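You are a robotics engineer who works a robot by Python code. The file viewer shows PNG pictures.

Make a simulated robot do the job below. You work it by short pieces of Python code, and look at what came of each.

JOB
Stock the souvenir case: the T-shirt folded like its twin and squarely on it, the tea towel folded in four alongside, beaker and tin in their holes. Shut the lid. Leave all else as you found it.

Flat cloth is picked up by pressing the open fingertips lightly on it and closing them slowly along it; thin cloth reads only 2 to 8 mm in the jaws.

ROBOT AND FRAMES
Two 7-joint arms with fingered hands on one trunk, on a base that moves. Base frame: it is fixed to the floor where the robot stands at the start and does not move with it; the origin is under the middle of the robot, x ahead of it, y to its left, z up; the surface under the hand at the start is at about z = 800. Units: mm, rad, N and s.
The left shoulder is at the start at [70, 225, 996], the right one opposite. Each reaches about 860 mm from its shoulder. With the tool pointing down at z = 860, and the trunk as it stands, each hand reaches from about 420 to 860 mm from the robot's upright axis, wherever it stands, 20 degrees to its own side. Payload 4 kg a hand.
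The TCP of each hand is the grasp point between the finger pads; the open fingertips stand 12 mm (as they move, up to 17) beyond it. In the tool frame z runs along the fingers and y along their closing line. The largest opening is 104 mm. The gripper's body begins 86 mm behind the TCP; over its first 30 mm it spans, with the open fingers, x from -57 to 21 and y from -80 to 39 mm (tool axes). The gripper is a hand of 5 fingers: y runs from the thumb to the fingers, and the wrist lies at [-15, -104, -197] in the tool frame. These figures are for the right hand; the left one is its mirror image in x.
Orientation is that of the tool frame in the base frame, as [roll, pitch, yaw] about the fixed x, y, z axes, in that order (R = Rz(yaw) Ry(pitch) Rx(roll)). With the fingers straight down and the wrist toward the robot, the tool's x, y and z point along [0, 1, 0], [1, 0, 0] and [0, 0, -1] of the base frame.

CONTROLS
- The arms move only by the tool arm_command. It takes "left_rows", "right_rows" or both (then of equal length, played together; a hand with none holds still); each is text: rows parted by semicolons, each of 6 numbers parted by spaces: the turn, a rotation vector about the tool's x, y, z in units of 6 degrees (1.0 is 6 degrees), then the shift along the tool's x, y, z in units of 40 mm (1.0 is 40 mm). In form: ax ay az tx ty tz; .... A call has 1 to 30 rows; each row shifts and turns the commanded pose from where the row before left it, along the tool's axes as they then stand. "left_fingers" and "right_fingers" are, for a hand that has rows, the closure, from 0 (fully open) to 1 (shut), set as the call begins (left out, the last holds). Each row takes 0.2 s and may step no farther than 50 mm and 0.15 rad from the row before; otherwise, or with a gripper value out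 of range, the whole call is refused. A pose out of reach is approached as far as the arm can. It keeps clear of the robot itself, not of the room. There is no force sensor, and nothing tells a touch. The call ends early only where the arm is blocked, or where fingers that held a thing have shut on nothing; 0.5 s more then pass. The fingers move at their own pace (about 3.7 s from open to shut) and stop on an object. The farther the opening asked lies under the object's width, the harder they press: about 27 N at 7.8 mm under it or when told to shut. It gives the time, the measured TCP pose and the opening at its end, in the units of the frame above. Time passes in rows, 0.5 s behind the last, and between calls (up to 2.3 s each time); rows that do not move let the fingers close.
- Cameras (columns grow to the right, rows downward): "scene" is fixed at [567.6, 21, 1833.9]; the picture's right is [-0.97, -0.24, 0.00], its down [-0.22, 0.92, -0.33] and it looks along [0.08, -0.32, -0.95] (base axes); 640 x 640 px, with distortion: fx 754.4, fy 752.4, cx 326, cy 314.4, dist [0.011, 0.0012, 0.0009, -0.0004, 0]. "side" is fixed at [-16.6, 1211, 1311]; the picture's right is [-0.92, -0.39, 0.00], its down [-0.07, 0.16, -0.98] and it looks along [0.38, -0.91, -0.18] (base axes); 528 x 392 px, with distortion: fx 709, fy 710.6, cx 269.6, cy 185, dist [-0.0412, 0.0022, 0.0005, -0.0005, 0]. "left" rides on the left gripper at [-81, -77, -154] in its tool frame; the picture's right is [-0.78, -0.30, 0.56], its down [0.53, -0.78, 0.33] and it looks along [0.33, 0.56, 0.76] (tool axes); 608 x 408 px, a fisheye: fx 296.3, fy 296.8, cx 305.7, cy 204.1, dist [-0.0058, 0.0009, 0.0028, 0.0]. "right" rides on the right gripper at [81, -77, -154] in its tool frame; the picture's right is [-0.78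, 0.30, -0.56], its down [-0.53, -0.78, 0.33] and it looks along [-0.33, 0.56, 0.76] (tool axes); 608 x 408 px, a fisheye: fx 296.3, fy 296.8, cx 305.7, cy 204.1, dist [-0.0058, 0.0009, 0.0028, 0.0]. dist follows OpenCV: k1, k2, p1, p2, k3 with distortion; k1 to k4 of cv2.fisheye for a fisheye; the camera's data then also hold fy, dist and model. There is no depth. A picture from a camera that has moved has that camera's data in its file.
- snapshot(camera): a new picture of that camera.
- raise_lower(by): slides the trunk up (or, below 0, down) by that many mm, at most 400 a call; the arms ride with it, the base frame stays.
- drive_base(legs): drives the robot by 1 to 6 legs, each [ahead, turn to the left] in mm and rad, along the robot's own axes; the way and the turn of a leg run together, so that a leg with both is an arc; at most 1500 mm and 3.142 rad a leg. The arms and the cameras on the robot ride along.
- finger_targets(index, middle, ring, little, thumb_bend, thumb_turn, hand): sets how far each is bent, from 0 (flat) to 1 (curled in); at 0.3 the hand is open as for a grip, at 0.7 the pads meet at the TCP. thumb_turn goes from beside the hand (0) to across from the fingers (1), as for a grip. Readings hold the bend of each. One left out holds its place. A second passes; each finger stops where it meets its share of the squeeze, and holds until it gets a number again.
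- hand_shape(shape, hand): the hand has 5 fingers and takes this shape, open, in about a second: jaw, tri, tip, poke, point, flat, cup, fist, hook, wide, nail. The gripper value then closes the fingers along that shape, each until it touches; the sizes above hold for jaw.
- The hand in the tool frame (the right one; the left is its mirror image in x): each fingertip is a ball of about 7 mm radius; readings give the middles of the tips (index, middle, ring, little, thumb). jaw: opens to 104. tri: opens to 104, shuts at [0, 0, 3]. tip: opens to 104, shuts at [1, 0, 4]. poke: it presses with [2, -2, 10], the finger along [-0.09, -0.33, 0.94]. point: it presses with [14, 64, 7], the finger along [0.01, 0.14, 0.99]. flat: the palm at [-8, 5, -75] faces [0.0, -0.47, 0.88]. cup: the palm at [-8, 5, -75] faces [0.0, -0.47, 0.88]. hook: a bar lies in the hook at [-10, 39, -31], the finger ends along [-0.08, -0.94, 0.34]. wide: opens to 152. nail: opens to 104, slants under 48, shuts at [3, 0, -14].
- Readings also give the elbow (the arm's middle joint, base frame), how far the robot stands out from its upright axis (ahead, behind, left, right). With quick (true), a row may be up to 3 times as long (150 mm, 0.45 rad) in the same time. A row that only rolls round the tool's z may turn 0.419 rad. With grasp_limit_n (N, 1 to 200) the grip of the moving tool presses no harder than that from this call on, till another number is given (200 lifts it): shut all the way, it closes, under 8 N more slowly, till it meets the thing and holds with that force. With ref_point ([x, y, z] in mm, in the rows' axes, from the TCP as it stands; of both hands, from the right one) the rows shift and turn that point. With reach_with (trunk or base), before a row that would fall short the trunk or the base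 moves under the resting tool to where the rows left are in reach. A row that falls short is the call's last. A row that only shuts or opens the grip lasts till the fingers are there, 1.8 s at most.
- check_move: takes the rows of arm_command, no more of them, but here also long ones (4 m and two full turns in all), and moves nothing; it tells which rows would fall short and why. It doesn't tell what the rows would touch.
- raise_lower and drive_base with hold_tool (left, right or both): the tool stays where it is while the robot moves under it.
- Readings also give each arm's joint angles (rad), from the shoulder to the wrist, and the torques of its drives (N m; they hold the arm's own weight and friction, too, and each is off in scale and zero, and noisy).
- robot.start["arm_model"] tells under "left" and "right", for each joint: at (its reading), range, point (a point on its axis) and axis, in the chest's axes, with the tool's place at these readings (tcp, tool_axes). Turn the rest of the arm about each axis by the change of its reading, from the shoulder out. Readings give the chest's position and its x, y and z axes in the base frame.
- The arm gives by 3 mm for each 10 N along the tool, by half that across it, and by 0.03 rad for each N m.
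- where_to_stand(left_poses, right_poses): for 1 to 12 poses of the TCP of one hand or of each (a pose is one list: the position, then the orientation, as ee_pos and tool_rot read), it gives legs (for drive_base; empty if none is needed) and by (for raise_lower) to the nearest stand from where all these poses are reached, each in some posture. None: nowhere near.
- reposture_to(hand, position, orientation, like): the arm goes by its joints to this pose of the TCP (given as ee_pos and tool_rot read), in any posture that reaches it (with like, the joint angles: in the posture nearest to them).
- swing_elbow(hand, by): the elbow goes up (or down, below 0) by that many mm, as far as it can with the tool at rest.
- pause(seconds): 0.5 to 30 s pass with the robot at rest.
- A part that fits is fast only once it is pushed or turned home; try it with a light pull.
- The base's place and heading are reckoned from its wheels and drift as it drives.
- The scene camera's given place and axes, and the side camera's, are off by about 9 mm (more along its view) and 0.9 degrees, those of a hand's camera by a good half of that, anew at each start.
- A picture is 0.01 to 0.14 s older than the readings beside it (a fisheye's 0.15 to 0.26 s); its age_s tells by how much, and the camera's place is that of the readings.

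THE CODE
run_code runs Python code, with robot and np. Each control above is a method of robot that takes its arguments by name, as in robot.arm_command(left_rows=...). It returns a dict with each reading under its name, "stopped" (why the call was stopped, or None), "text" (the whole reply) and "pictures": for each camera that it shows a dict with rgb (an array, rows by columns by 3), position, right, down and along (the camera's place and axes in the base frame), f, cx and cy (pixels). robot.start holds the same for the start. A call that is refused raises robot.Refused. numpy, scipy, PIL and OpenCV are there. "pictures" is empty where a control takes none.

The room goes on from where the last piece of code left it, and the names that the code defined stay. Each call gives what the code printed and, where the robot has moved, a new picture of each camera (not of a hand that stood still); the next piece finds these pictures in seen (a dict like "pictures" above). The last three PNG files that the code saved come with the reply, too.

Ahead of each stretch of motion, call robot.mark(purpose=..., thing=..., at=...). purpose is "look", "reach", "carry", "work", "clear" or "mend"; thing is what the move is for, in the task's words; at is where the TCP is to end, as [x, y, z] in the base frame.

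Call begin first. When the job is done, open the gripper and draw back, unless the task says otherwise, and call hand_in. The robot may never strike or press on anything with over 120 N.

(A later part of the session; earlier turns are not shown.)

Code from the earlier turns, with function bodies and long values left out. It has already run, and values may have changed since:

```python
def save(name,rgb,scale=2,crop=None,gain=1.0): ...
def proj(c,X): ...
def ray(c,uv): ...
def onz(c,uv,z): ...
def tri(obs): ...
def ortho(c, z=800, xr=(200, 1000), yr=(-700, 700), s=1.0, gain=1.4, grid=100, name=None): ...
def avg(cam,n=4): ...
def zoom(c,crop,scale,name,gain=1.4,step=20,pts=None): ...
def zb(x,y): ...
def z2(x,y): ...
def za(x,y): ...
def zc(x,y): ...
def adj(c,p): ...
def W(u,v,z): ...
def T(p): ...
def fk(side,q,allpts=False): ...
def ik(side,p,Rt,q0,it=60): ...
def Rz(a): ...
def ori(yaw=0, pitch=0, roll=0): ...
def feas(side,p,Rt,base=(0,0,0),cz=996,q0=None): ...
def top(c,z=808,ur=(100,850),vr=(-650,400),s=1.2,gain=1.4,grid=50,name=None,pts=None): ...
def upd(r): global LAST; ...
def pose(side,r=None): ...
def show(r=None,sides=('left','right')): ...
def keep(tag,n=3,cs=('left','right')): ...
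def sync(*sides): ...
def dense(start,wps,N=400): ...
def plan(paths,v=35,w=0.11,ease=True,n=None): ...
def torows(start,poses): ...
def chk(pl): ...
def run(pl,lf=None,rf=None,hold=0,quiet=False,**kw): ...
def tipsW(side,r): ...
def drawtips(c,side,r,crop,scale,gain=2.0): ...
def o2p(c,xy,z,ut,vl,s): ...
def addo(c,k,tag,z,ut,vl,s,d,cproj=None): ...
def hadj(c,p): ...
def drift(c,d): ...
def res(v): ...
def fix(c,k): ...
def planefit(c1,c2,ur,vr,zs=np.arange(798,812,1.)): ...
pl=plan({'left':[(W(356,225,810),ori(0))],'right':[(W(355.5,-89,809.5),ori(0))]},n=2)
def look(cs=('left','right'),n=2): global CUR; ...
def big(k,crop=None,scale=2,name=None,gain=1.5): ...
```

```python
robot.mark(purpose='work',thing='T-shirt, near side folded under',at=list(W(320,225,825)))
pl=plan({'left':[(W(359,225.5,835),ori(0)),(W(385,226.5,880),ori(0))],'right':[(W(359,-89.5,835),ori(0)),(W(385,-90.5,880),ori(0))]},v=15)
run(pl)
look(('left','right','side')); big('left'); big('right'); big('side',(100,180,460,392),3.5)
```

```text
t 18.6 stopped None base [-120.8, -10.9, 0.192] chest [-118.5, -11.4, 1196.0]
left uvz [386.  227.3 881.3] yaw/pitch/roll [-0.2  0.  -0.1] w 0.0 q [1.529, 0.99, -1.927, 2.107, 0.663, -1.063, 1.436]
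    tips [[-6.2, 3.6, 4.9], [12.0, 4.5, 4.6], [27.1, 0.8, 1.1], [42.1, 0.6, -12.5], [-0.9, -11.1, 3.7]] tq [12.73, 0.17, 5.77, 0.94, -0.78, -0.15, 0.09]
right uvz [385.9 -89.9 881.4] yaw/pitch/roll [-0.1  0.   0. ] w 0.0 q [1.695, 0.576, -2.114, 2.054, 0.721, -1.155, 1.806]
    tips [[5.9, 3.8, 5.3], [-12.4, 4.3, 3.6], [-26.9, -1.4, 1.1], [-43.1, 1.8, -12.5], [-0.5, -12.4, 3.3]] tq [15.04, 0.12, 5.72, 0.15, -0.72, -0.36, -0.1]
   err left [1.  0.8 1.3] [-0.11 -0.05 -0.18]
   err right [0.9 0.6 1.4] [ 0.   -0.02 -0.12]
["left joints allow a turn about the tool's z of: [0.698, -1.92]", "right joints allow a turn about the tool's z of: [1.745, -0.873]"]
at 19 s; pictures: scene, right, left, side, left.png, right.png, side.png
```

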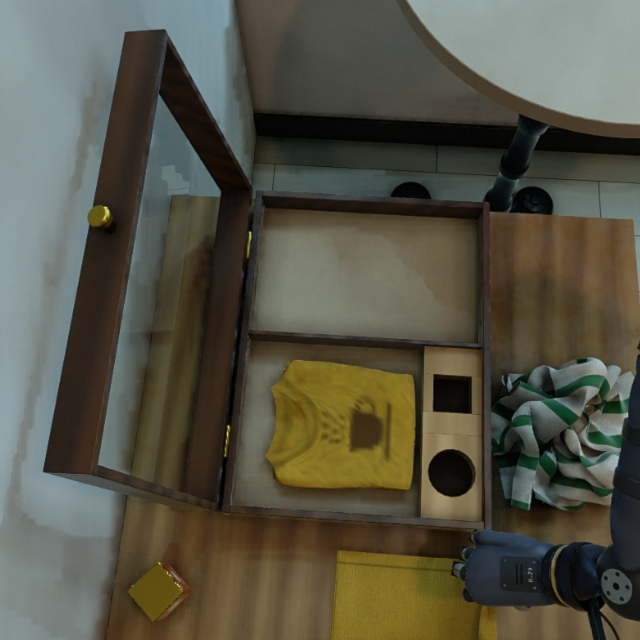

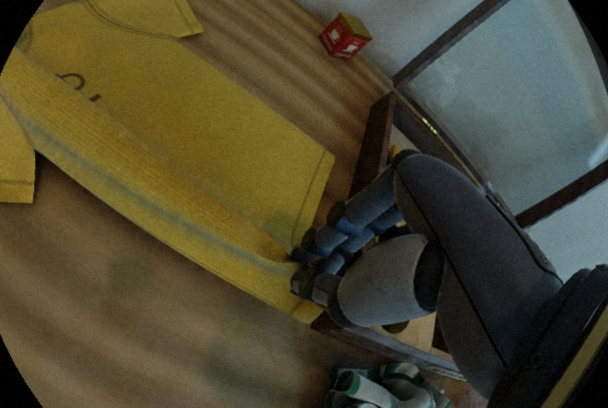

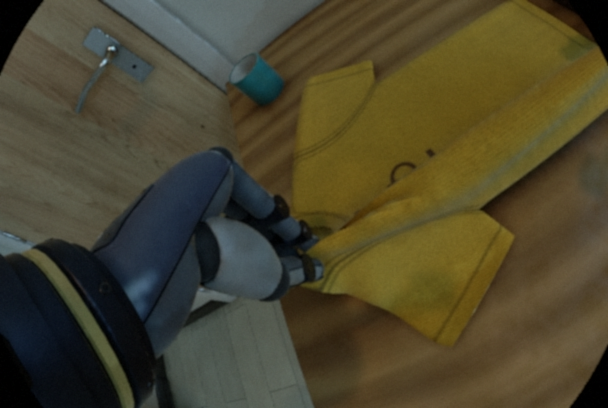

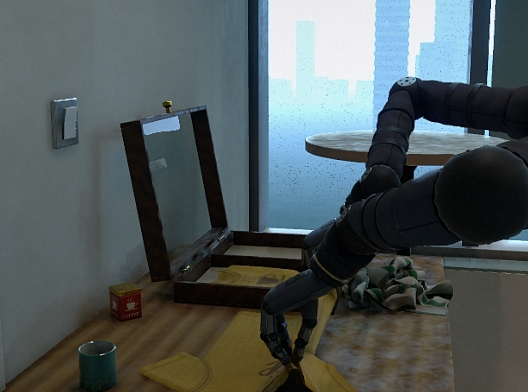

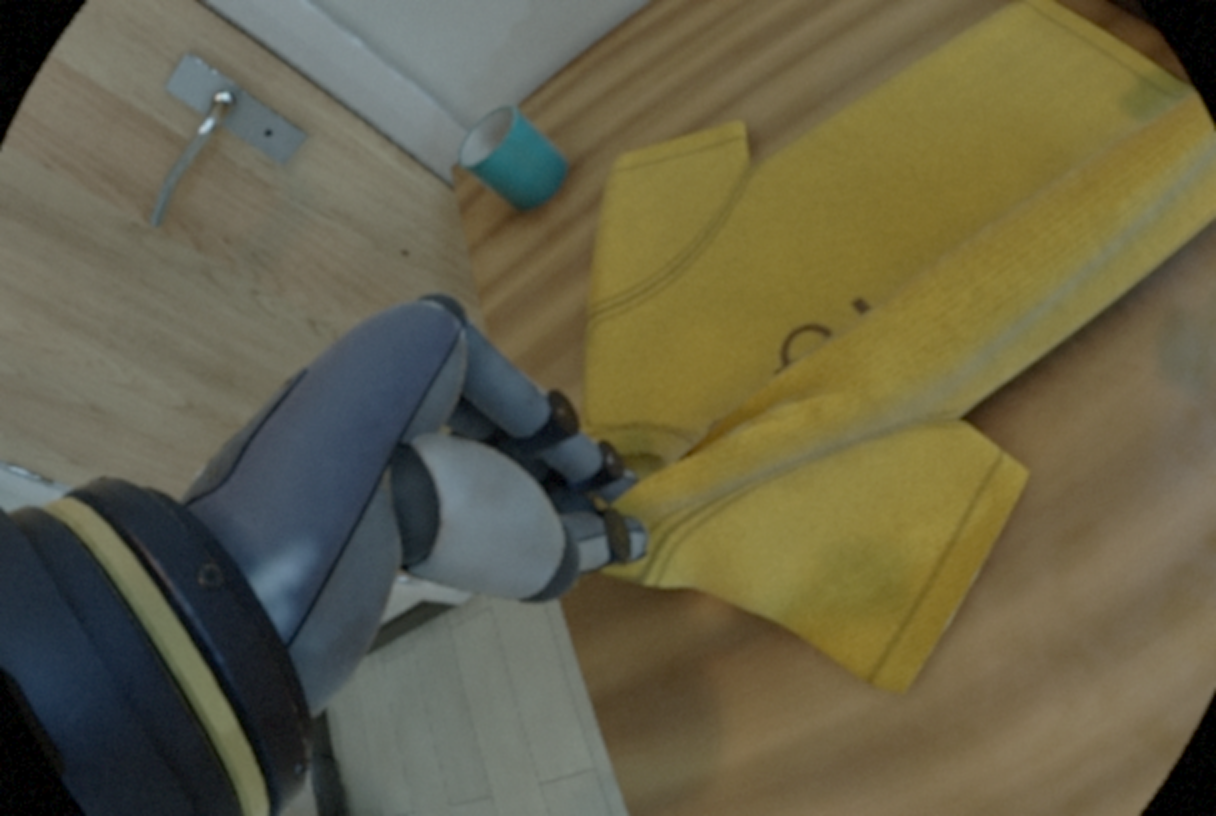

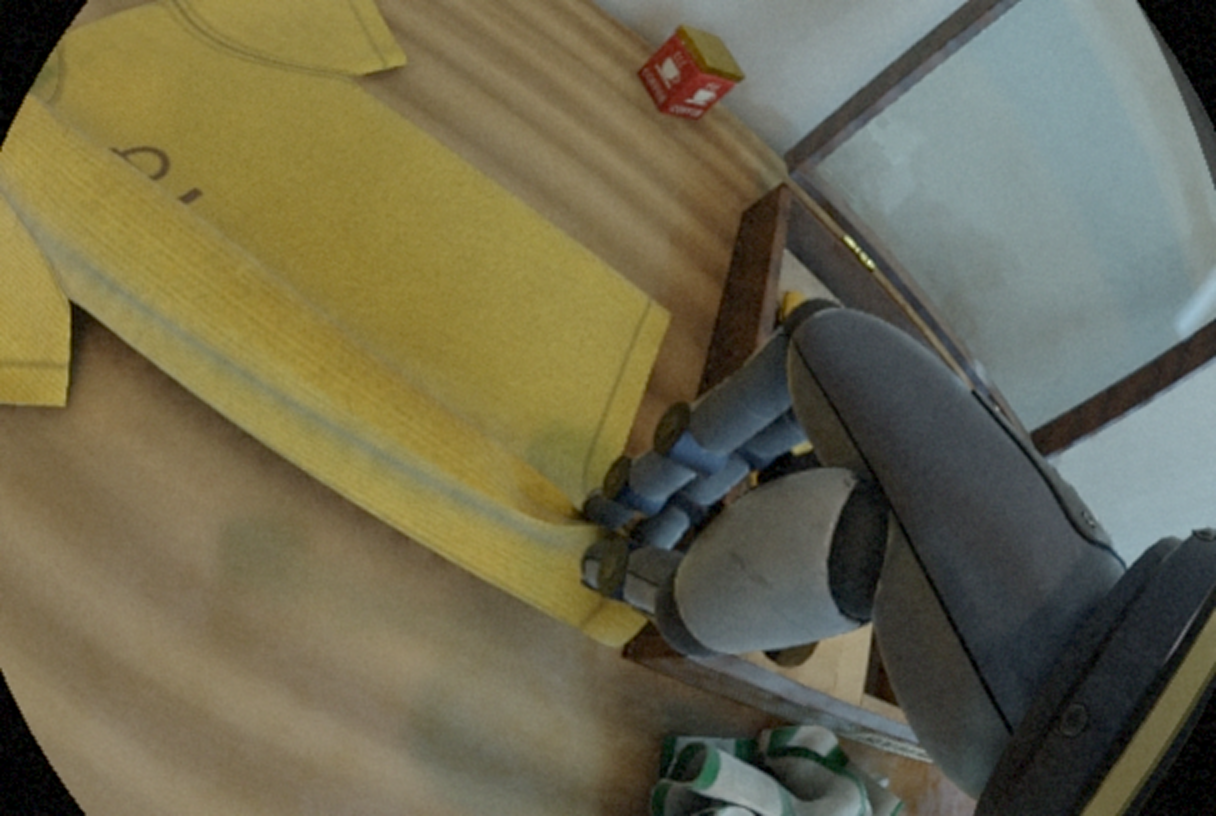

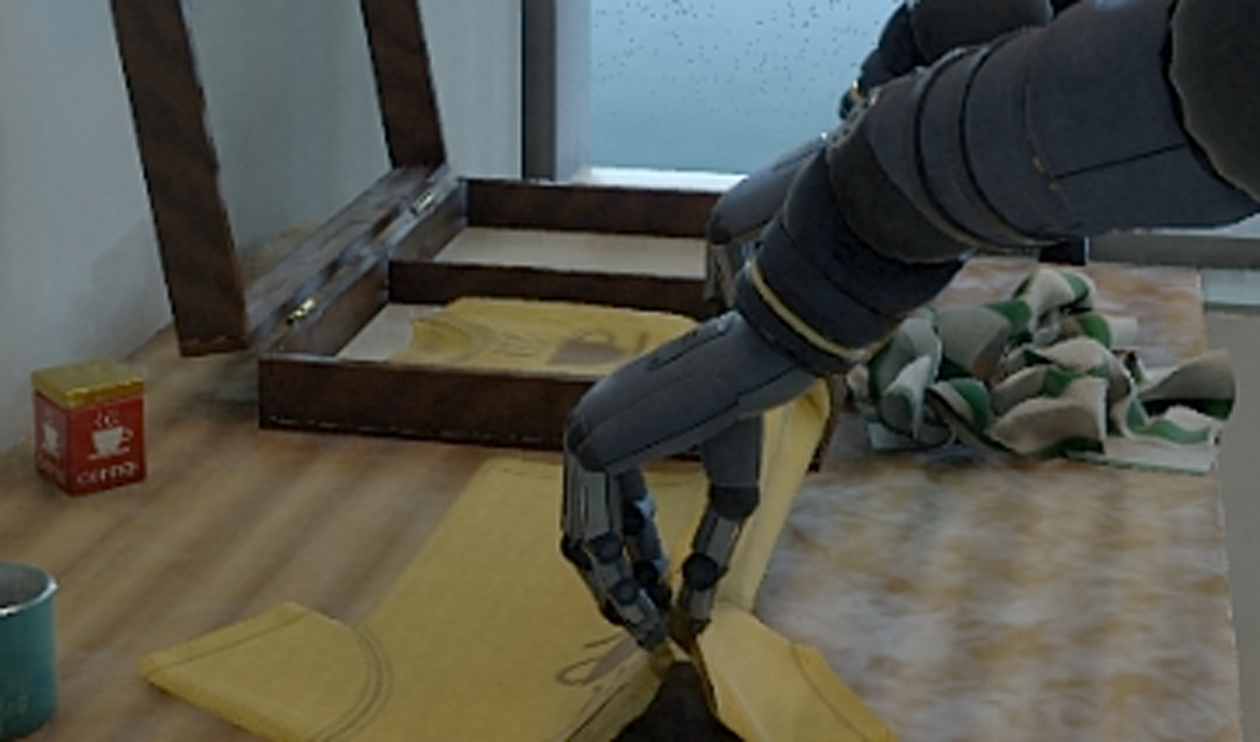

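```python
pl=plan({'left':[(W(470,227.5,972),ori(0))],'right':[(W(470,-91.5,972),ori(0))]},v=22)
run(pl)
look(('left','right','side')); big('left'); big('right'); big('side',(100,150,460,392),3.5)
```

```text
t 21.0 stopped None base [-120.8, -10.9, 0.192] chest [-118.6, -11.5, 1198.3]
left uvz [470.8 228.  973.4] yaw/pitch/roll [-0.2  0.1 -0.1] w 0.0 q [1.705, 0.883, -1.831, 1.85, 1.018, -1.063, 1.15]
    tips [[-6.3, 5.6, 5.5], [12.0, 4.5, 4.6], [27.1, 0.8, 1.1], [42.1, 0.6, -12.5], [-0.9, -11.1, 3.7]] tq [14.68, -0.4, 6.2, -0.97, -0.79, 0.16, 0.09]
right uvz [471.  -91.3 973.5] yaw/pitch/roll [-0.  0. -0.] w 0.0 q [1.848, 0.55, -2.014, 1.803, 1.058, -1.07, 1.466]
    tips [[5.9, 3.8, 5.3], [-12.4, 4.3, 3.6], [-26.9, -1.4, 1.1], [-43.1, 1.8, -12.5], [-0.5, -11.6, 3.0]] tq [16.16, 0.24, 6.54, -1.33, -0.74, -0.12, -0.04]
   err left [0.8 0.5 1.4] [-0.1  -0.11 -0.17]
   err right [1.  0.2 1.5] [ 0.   -0.02 -0.  ]
["left joints allow a turn about the tool's z of: [3.316, -2.443]", "right joints allow a turn about the tool's z of: [2.443, -2.967]"]
at 22 s; pictures: scene, right, left, side, left.png, right.png, side.png
```

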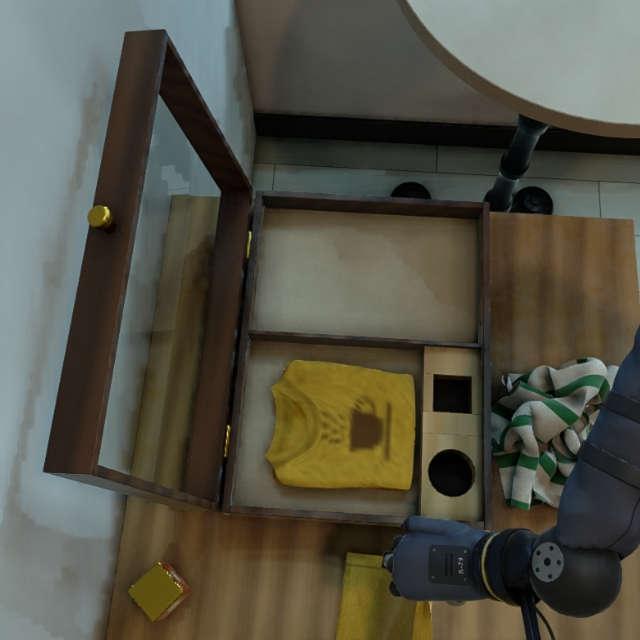

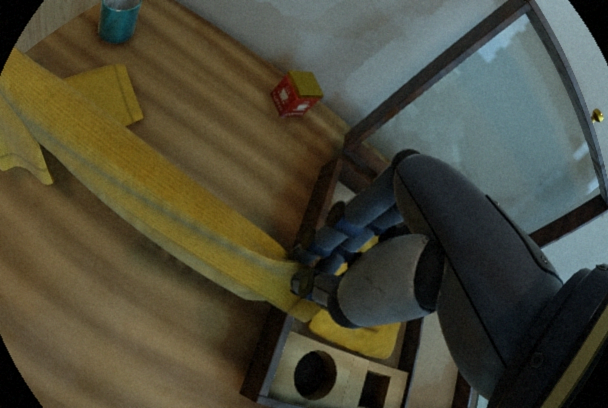

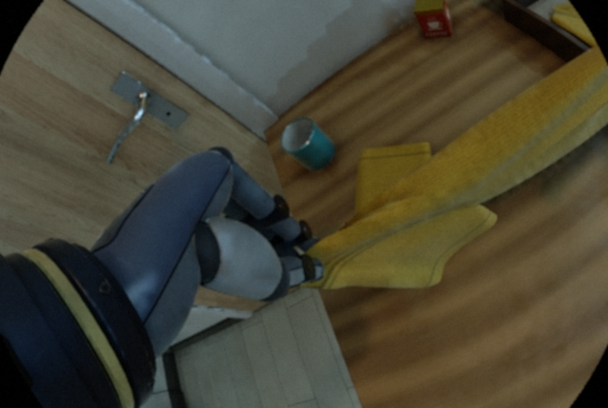

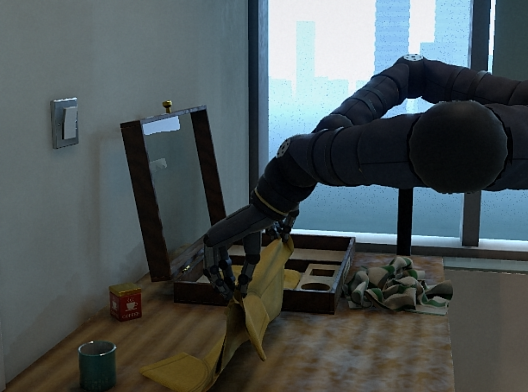

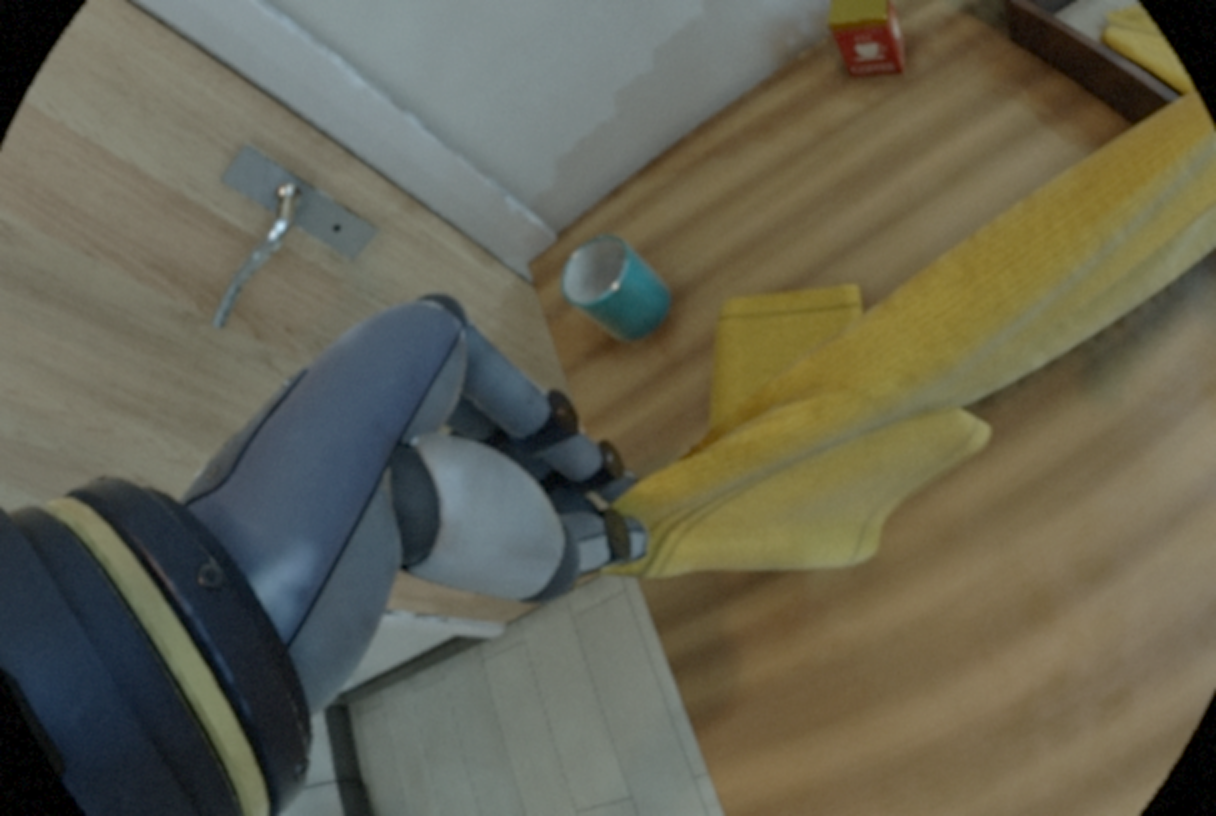

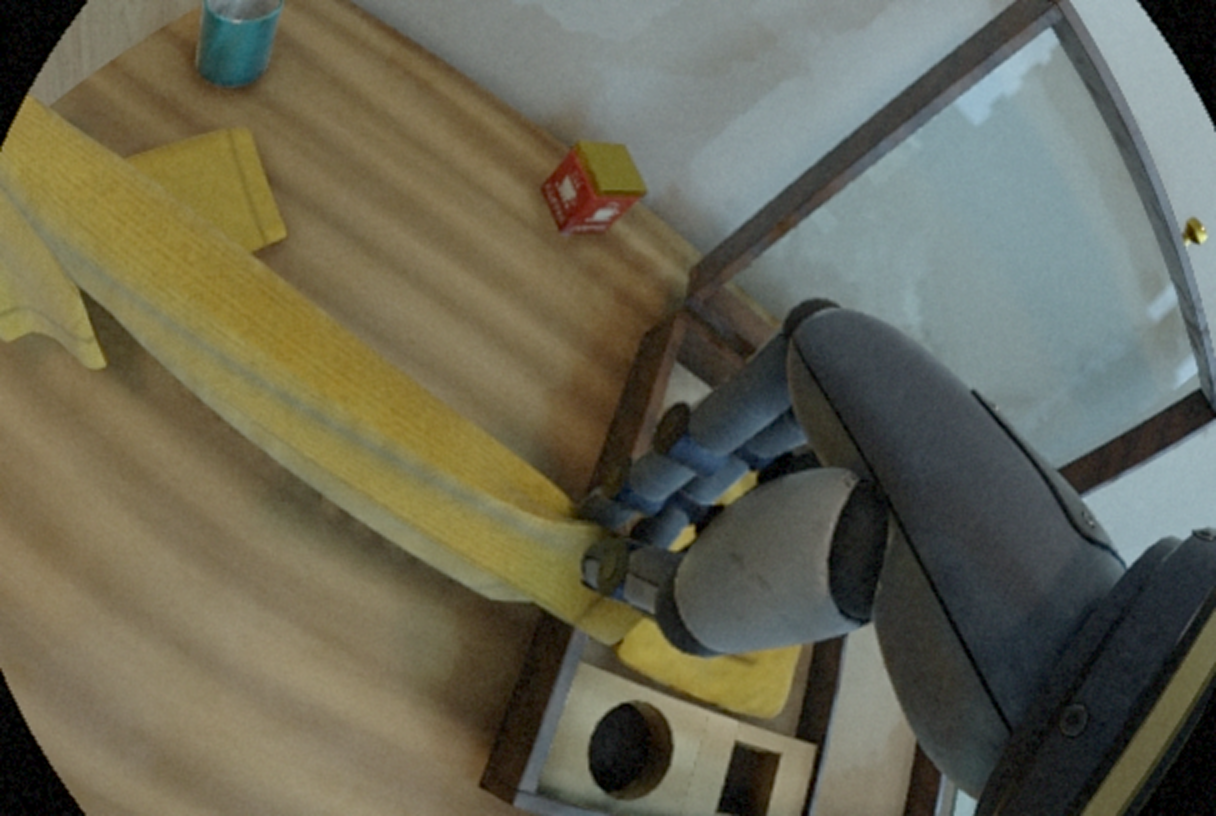

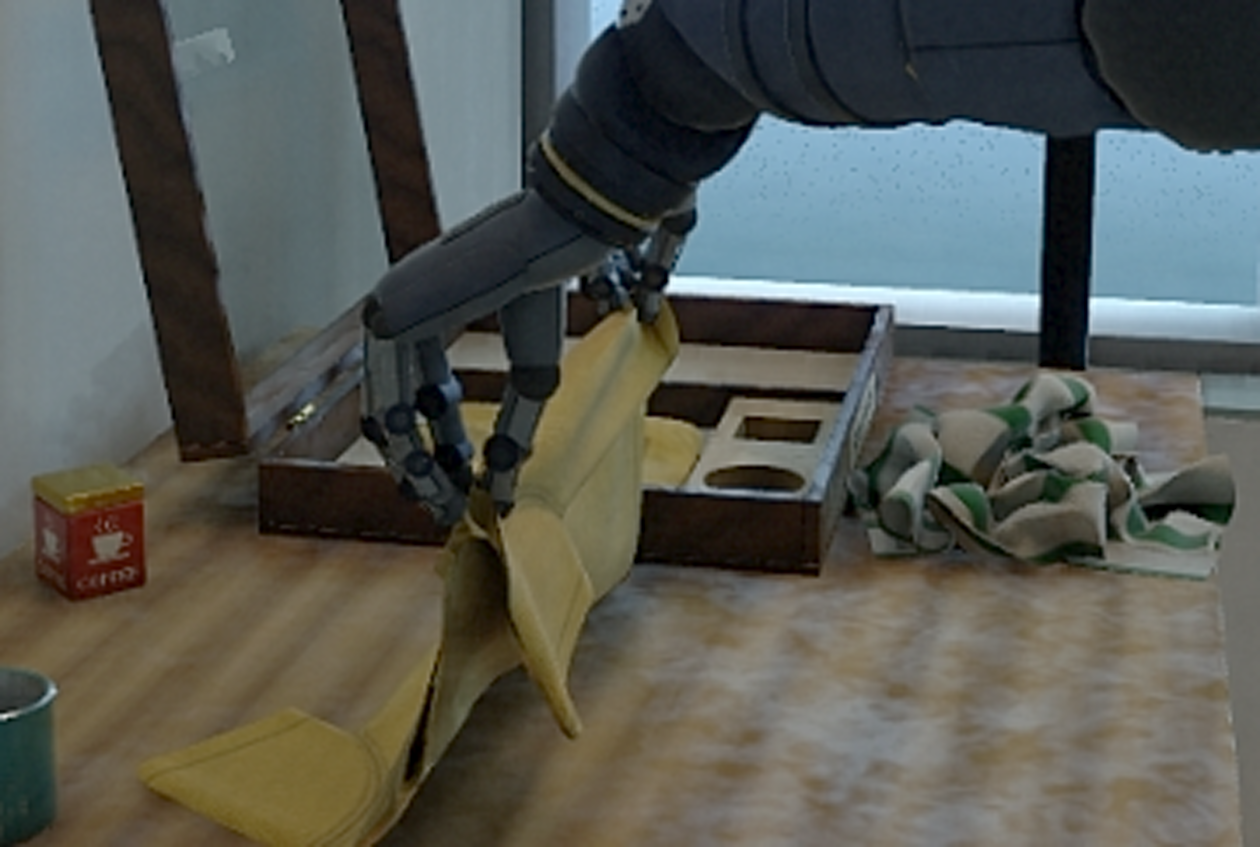

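```python
def px(xy,scale=2,crop=(0,0)): return (xy[0]/scale+crop[0]-.5,xy[1]/scale+crop[1]-.5)
def t3(**kw):
    X,e=tri([(CUR[k],uv) for k,uv in kw.items()]); return T(X).round(0),e
sc=(100,150)
print('cuff low',t3(left=px((990,432)),right=px((104,366)),side=px((591,595),3.5,sc)))
print('cuff tip',t3(left=px((872,560)),side=px((577,738),3.5,sc)))
print('armpit',t3(left=px((958,406)),right=px((78,288))))
print('hem corner',t3(right=px((615,643)),side=px((676,360),3.5,sc)))
```

```text
cuff low (array([447.,  97., 881.]), [2.3, 1.4, 3.1])
cuff tip (array([436., 171., 841.]), [1.1, 1.1])
armpit (array([455., 109., 922.]), [0.8, 0.8])
hem corner (array([ 445., -126.,  935.]), [0.9, 0.9])
at 22 s; pictures: none, as the robot has not moved
```

```python
def both(L,vl,vr,yl=0,yr=0):
    return {'left':[(W(u,vl,z),ori(yl,p)) for u,z,p in L],'right':[(W(u,vr,z),ori(yr,p)) for u,z,p in L]}
L1=[(460,938,8),(410,912,18),(368,874,28)]; L2=[(340,848,36),(305,833,40),(292,826,40)]
print(chk(plan(both(L1+L2,227.5,-91.5),v=18)))
run(plan(both(L1,227.5,-91.5),v=18))
look(('left','right','side')); big('left'); big('right'); big('side',(100,150,460,392),3.5)
```

```text
every row is in reach
left fingertips at the last pose, as now bent (base frame): [[254.0, 273.0, 827.0], [250.0, 291.0, 827.0], [242.0, 305.0, 827.0], [231.0, 318.0, 838.0], [241.0, 276.0, 817.0]]
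right fingertips at the last pose, as now bent (base frame): [[310.0, -30.0, 826.0], [313.0, -48.0, 827.0], [309.0, -63.0, 826.0], [306.0, -80.0, 839.0], [298.0, -38.0, 818.0]]
t 24.3 stopped None base [-120.8, -10.9, 0.192] chest [-118.6, -11.6, 1196.0]
left uvz [368.7 227.9 875.1] yaw/pitch/roll [-0.2 27.8  0.1] w 0.0 q [1.239, 1.063, -1.986, 2.276, -0.272, -1.232, 1.861]
    tips [[-6.3, 5.6, 5.5], [12.0, 4.5, 4.6], [27.1, 0.8, 1.1], [42.1, 0.6, -12.5], [-0.9, -11.1, 3.7]] tq [10.81, 2.56, 5.24, 2.13, -0.86, -0.53, 0.04]
right uvz [368.9 -91.4 875. ] yaw/pitch/roll [-0.2 27.9  0.2] w 0.0 q [1.454, 0.555, -2.213, 2.217, -0.044, -1.59, 2.112]
    tips [[6.4, 5.1, 5.7], [-7.0, 4.7, 4.8], [-26.9, -1.4, 1.1], [-43.1, 1.8, -12.5], [1.3, -11.1, 3.1]] tq [13.49, 0.68, 5.33, 2.12, -0.73, -0.61, -0.14]
   err left [0.7 0.4 1.1] [ 0.08  0.2  -0.17]
   err right [0.9 0.1 1. ] [ 0.15  0.15 -0.12]
["left joints allow a turn about the tool's z of: [1.222, -1.396]", "right joints allow a turn about the tool's z of: [0.698, -1.571]"]
at 24 s; pictures: scene, right, left, side, left.png, right.png, side.png
```

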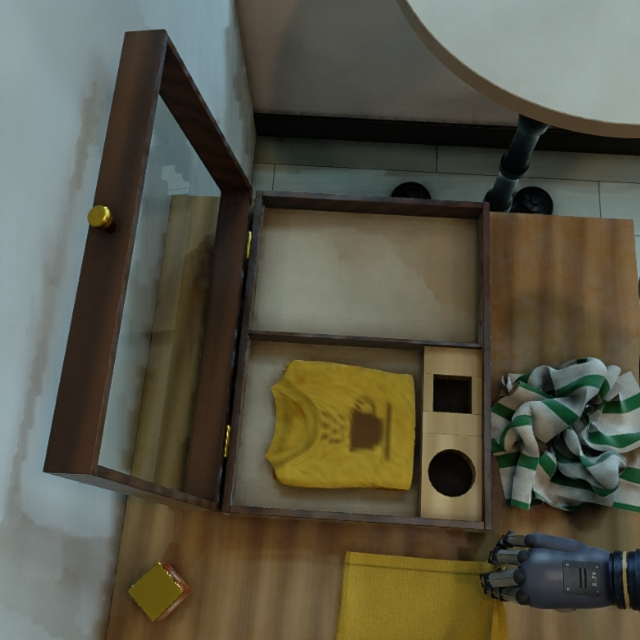

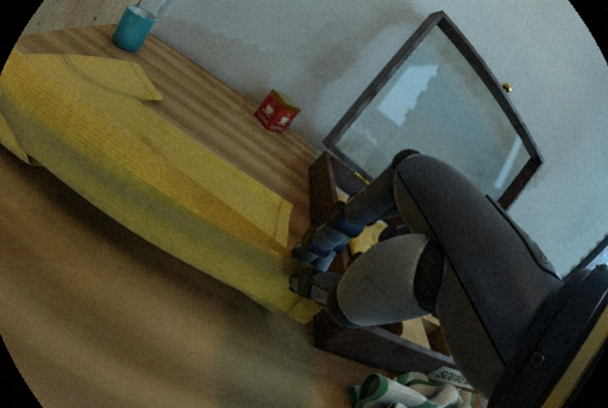

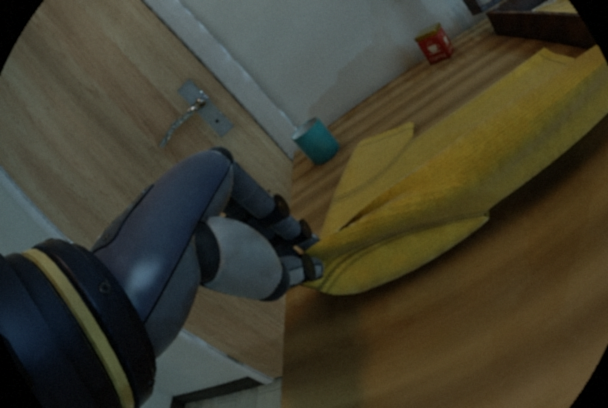

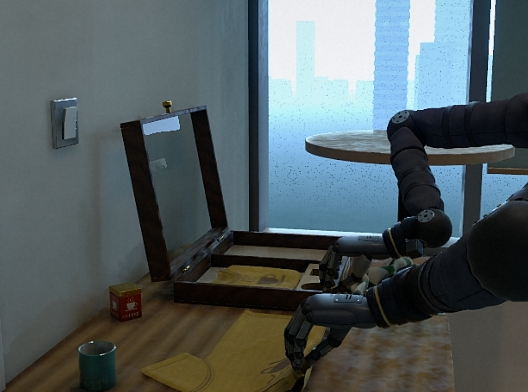

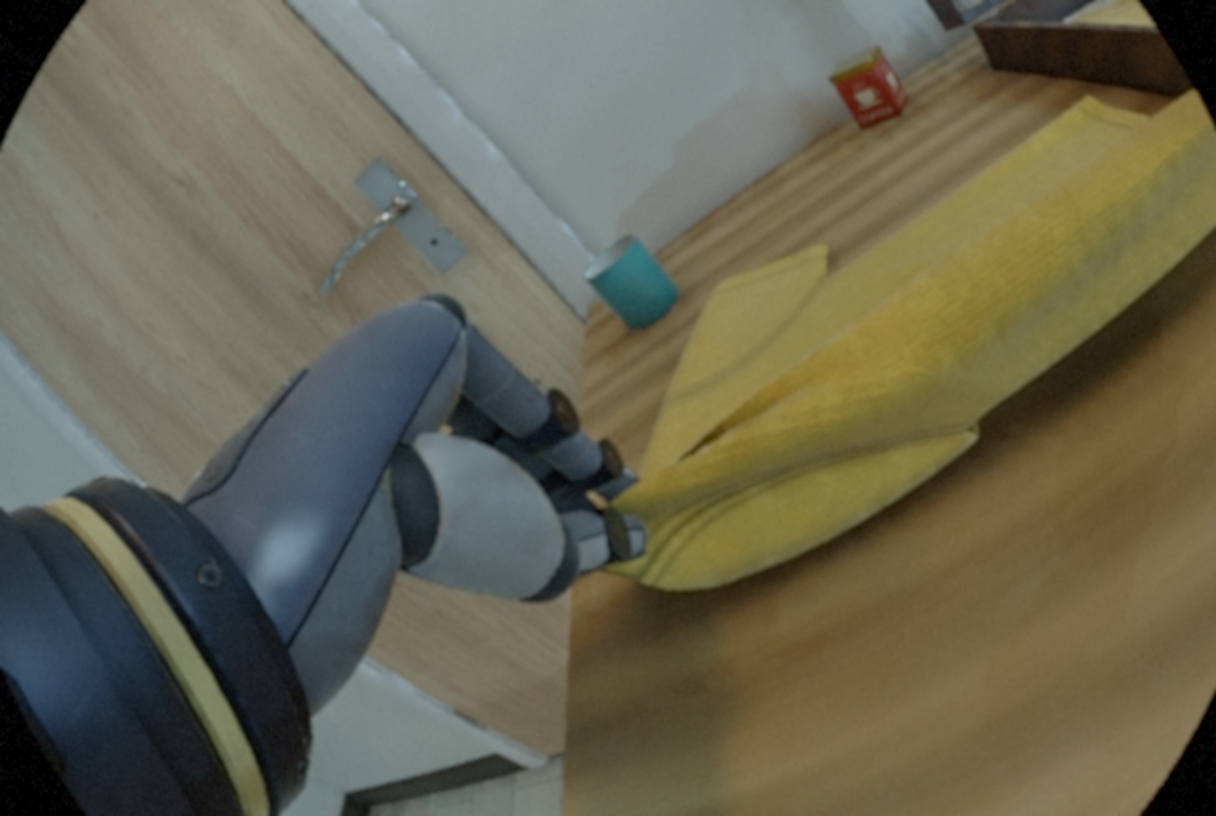

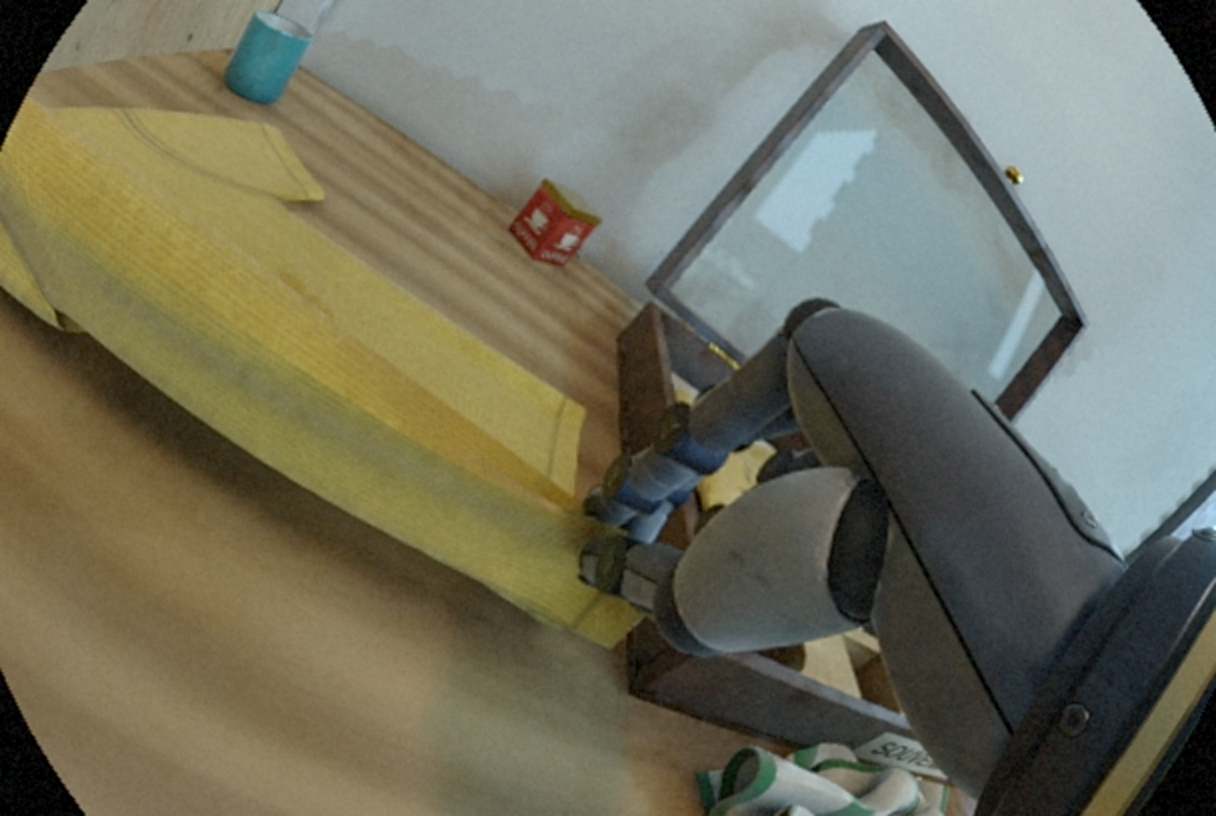

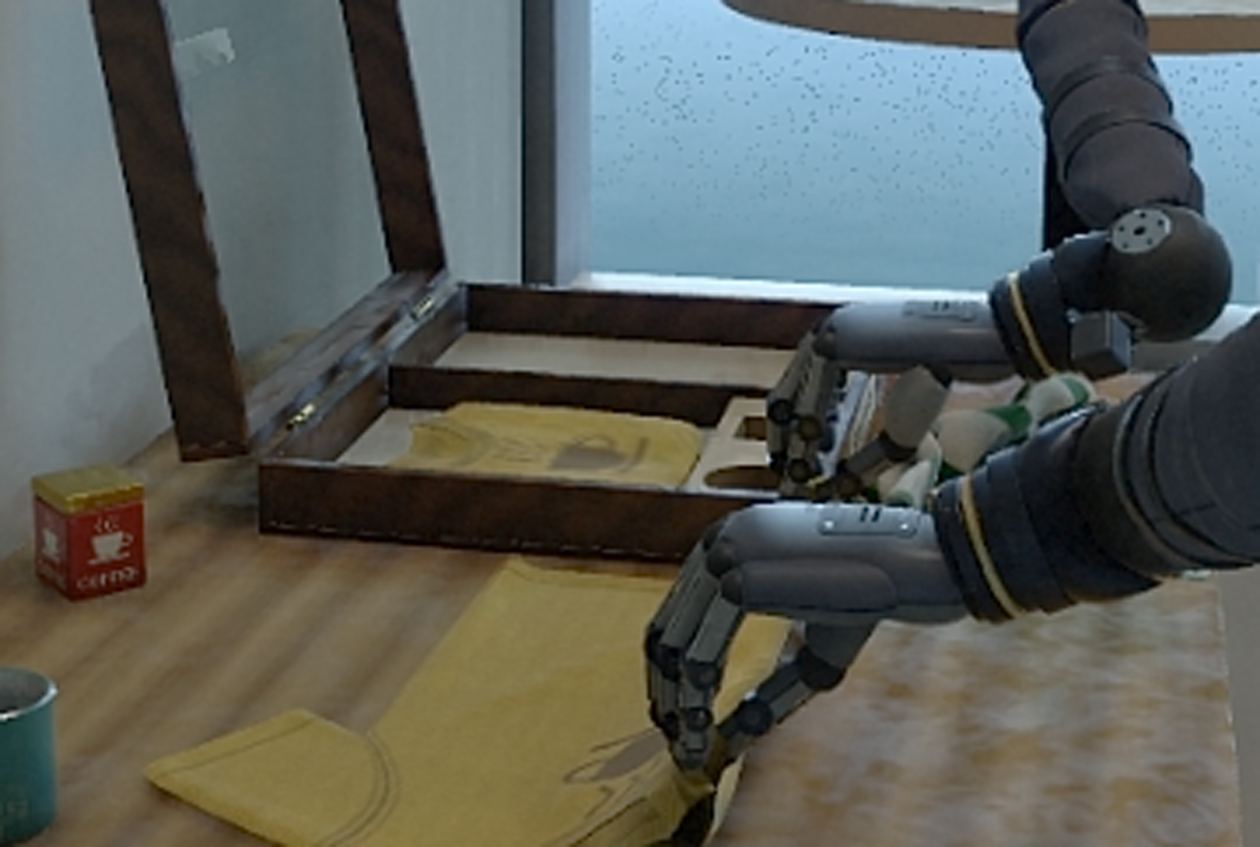

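```python
L2=[(343,848,36),(310,834,40),(296,826,40)]
run(plan(both(L2,227,-91),v=14))
look(('left','right','side')); big('left'); big('right'); 
top(CUR['left'],808,(200,700),(-150,350),2,grid=50,name='a.png')
```

```text
t 26.6 stopped None base [-120.8, -10.9, 0.192] chest [-118.7, -11.5, 1195.9]
left uvz [296.6 227.8 827.3] yaw/pitch/roll [-0.1 40.1  0.1] w 0.0 q [0.932, 1.009, -2.124, 2.232, -0.85, -1.511, 2.065]
    tips [[-6.3, 5.6, 5.5], [12.0, 4.5, 4.6], [27.1, 0.8, 1.1], [42.1, 0.6, -12.5], [-1.0, -9.3, 3.8]] tq [7.6, 4.23, 2.44, 3.62, -0.91, -0.77, 0.04]
right uvz [297.1 -90.9 827.3] yaw/pitch/roll [-0.  40.2 -0.1] w 0.0 q [0.986, 0.569, -2.168, 2.169, -0.635, -1.845, 1.997]
    tips [[6.4, 5.1, 5.7], [-7.0, 4.7, 4.8], [-26.9, -1.4, 1.1], [-43.1, 1.8, -12.5], [0.8, -10.5, 2.6]] tq [9.76, 1.04, 3.88, 4.22, -0.89, -0.66, -0.08]
   err left [0.6 0.8 1.3] [ 0.07 -0.07 -0.06]
   err right [1.1 0.1 1.3] [-0.02 -0.21 -0.06]
["left joints allow a turn about the tool's z of: [1.571, -2.443]", "right joints allow a turn about the tool's z of: [1.92, -5.411]"]
at 27 s; pictures: scene, right, left, side, left.png, right.png, a.png
```

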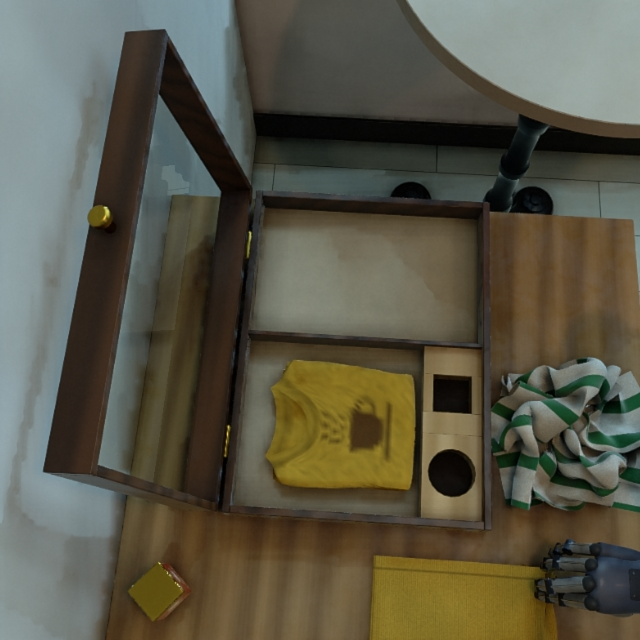

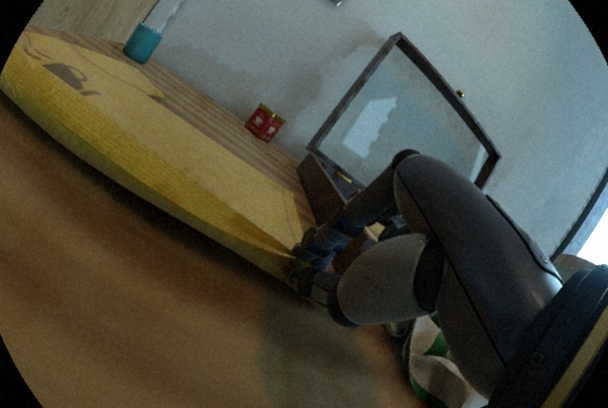

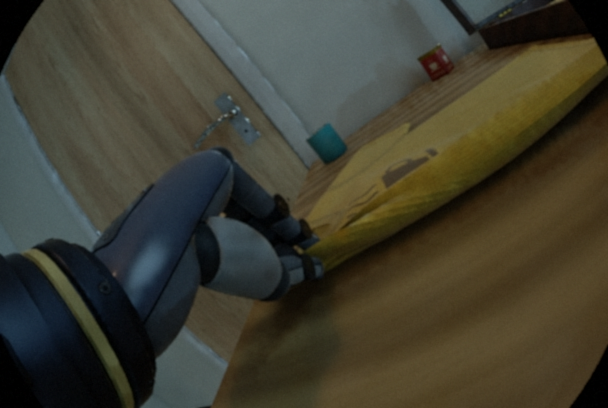

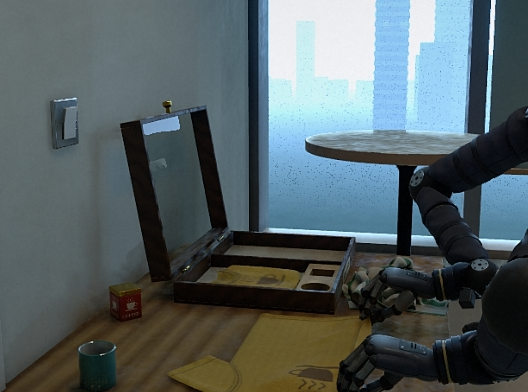

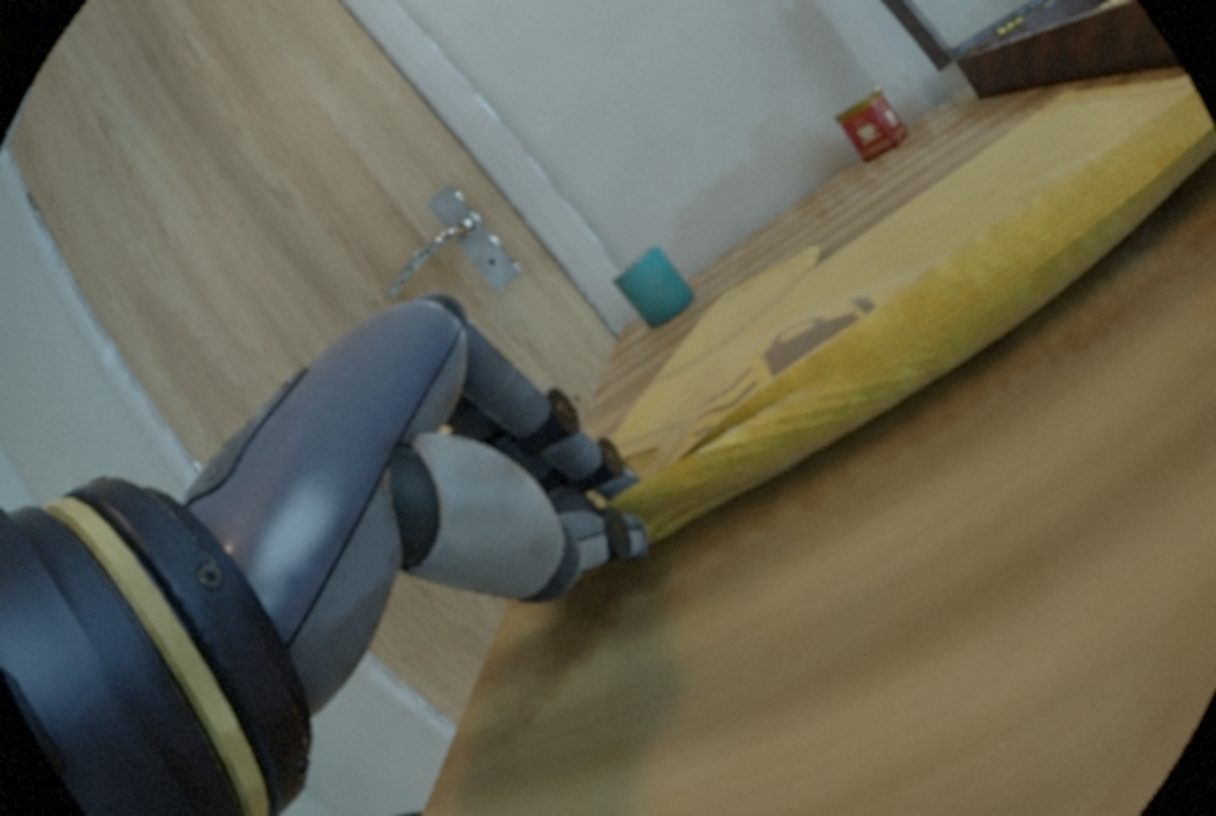

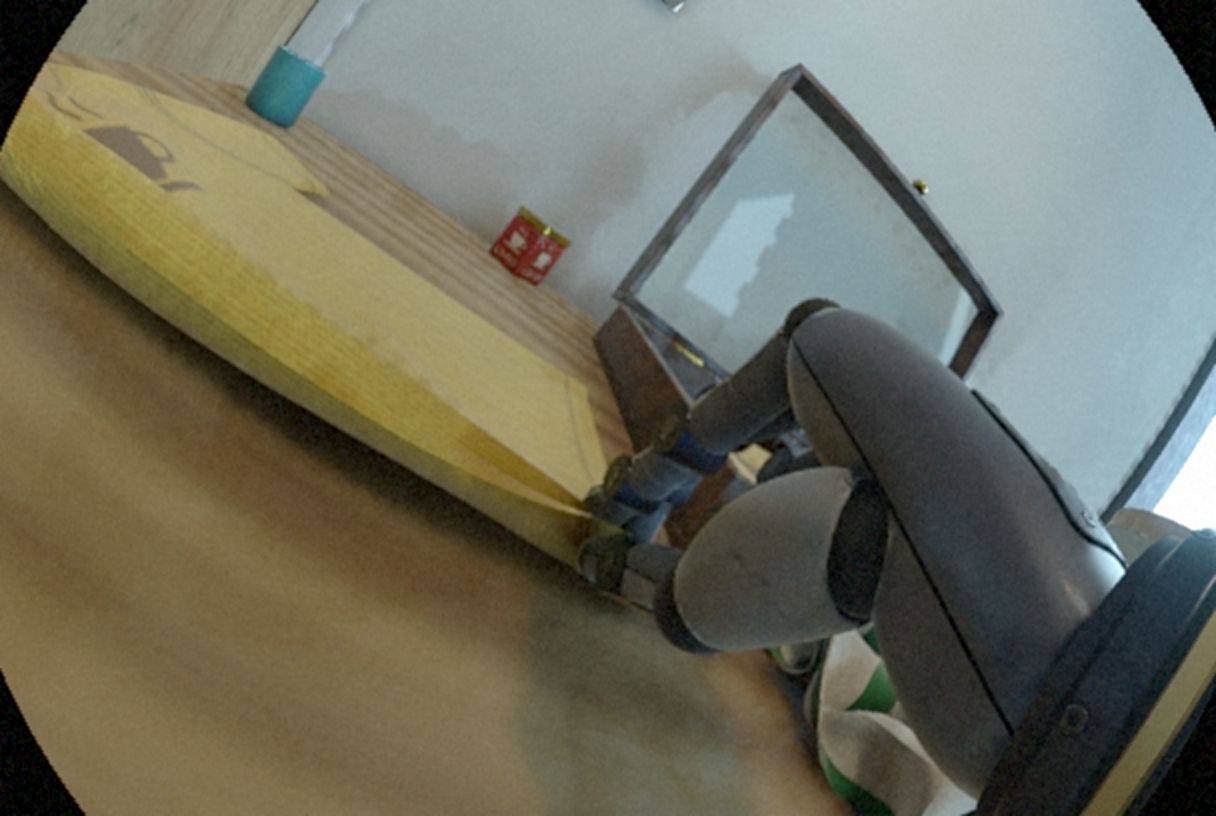

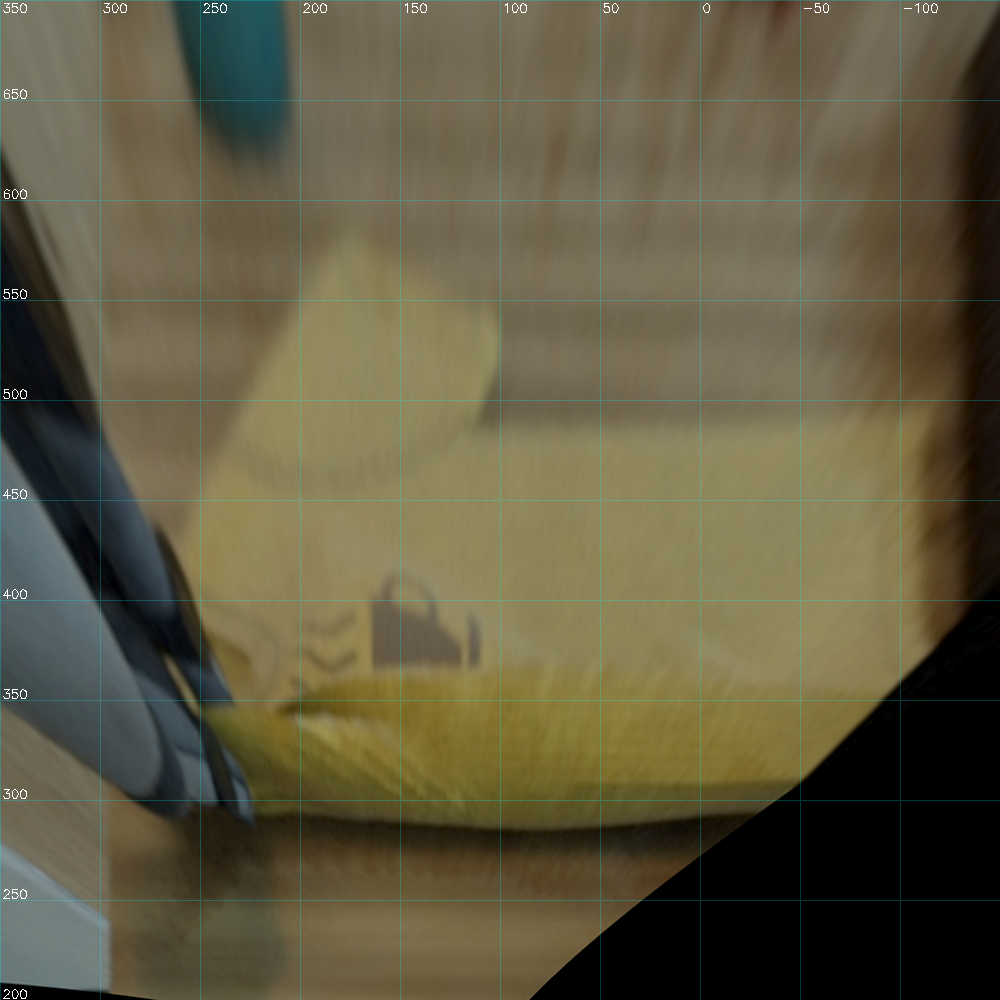

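```python
robot.mark(purpose='clear',thing='T-shirt',at=list(W(275,227,870)))
pl=plan(both([(292,836,40)],227,-91),n=7,ease=False)
run(pl,lf=0.55,rf=0.55,quiet=True)
run(plan(both([(274,850,36),(285,890,25)],227,-91),v=18),quiet=True)
robot.mark(purpose='reach',thing='T-shirt',at=list(W(450,227,815)))
run(plan(both([(360,935,10),(430,930,0)],226,-90),v=32),lf=0.5,rf=0.5)
look(('left','right','side','scene')); 
top(CUR['left'],805,(200,650),(-150,350),2.2,grid=20,name='a.png')
top(CUR['right'],805,(200,650),(-170,330),2.2,grid=20,name='b.png'); big('side',(100,220,460,392),3.5)
```

```text
t 30.6 stopped None base [-120.8, -10.9, 0.192] chest [-118.4, -11.3, 1196.0]
left uvz [288.7 228.3 886.9] yaw/pitch/roll [ 0.2 25.8 -0.3] w 50.8 q [1.136, 1.169, -2.011, 2.51, -0.374, -1.377, 1.826]
    tips [[-6.1, 33.0, 4.3], [11.2, 32.9, 4.4], [28.3, 34.4, -0.3], [42.9, 35.2, -12.6], [0.3, -34.2, 2.2]] tq [8.29, 3.79, 2.87, 2.92, -0.93, -0.18, 0.12]
right uvz [295.1 -90.6 900.5] yaw/pitch/roll [-0.  23.  -0.1] w 51.0 q [0.932, 0.71, -1.67, 2.456, -0.183, -1.759, 1.616]
    tips [[5.5, 33.6, 4.2], [-10.8, 33.0, 4.0], [-28.5, 33.2, 0.5], [-42.8, 36.1, -11.8], [-0.5, -33.9, 3.2]] tq [9.83, 1.91, 4.56, 4.0, -1.12, -0.01, -0.02]
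   err left [-141.3    2.3  -43.1] [  4.44 -25.43   0.12]
   err right [-134.9   -0.6  -29.5] [  4.07 -22.65  -0.04]
['left hand out of reach, approached as far as the arm can: row 1 (row 1: joint 4 at its end (1 is at the shoulder); short by 7.0 mm and 0.017 rad)', "left joints allow a turn about the tool's z of: [1.222, -0.698]", "right joints allow a turn about the tool's z of: [1.222, -1.745]"]
at 31 s; pictures: scene, right, left, side, a.png, b.png, side.png
```

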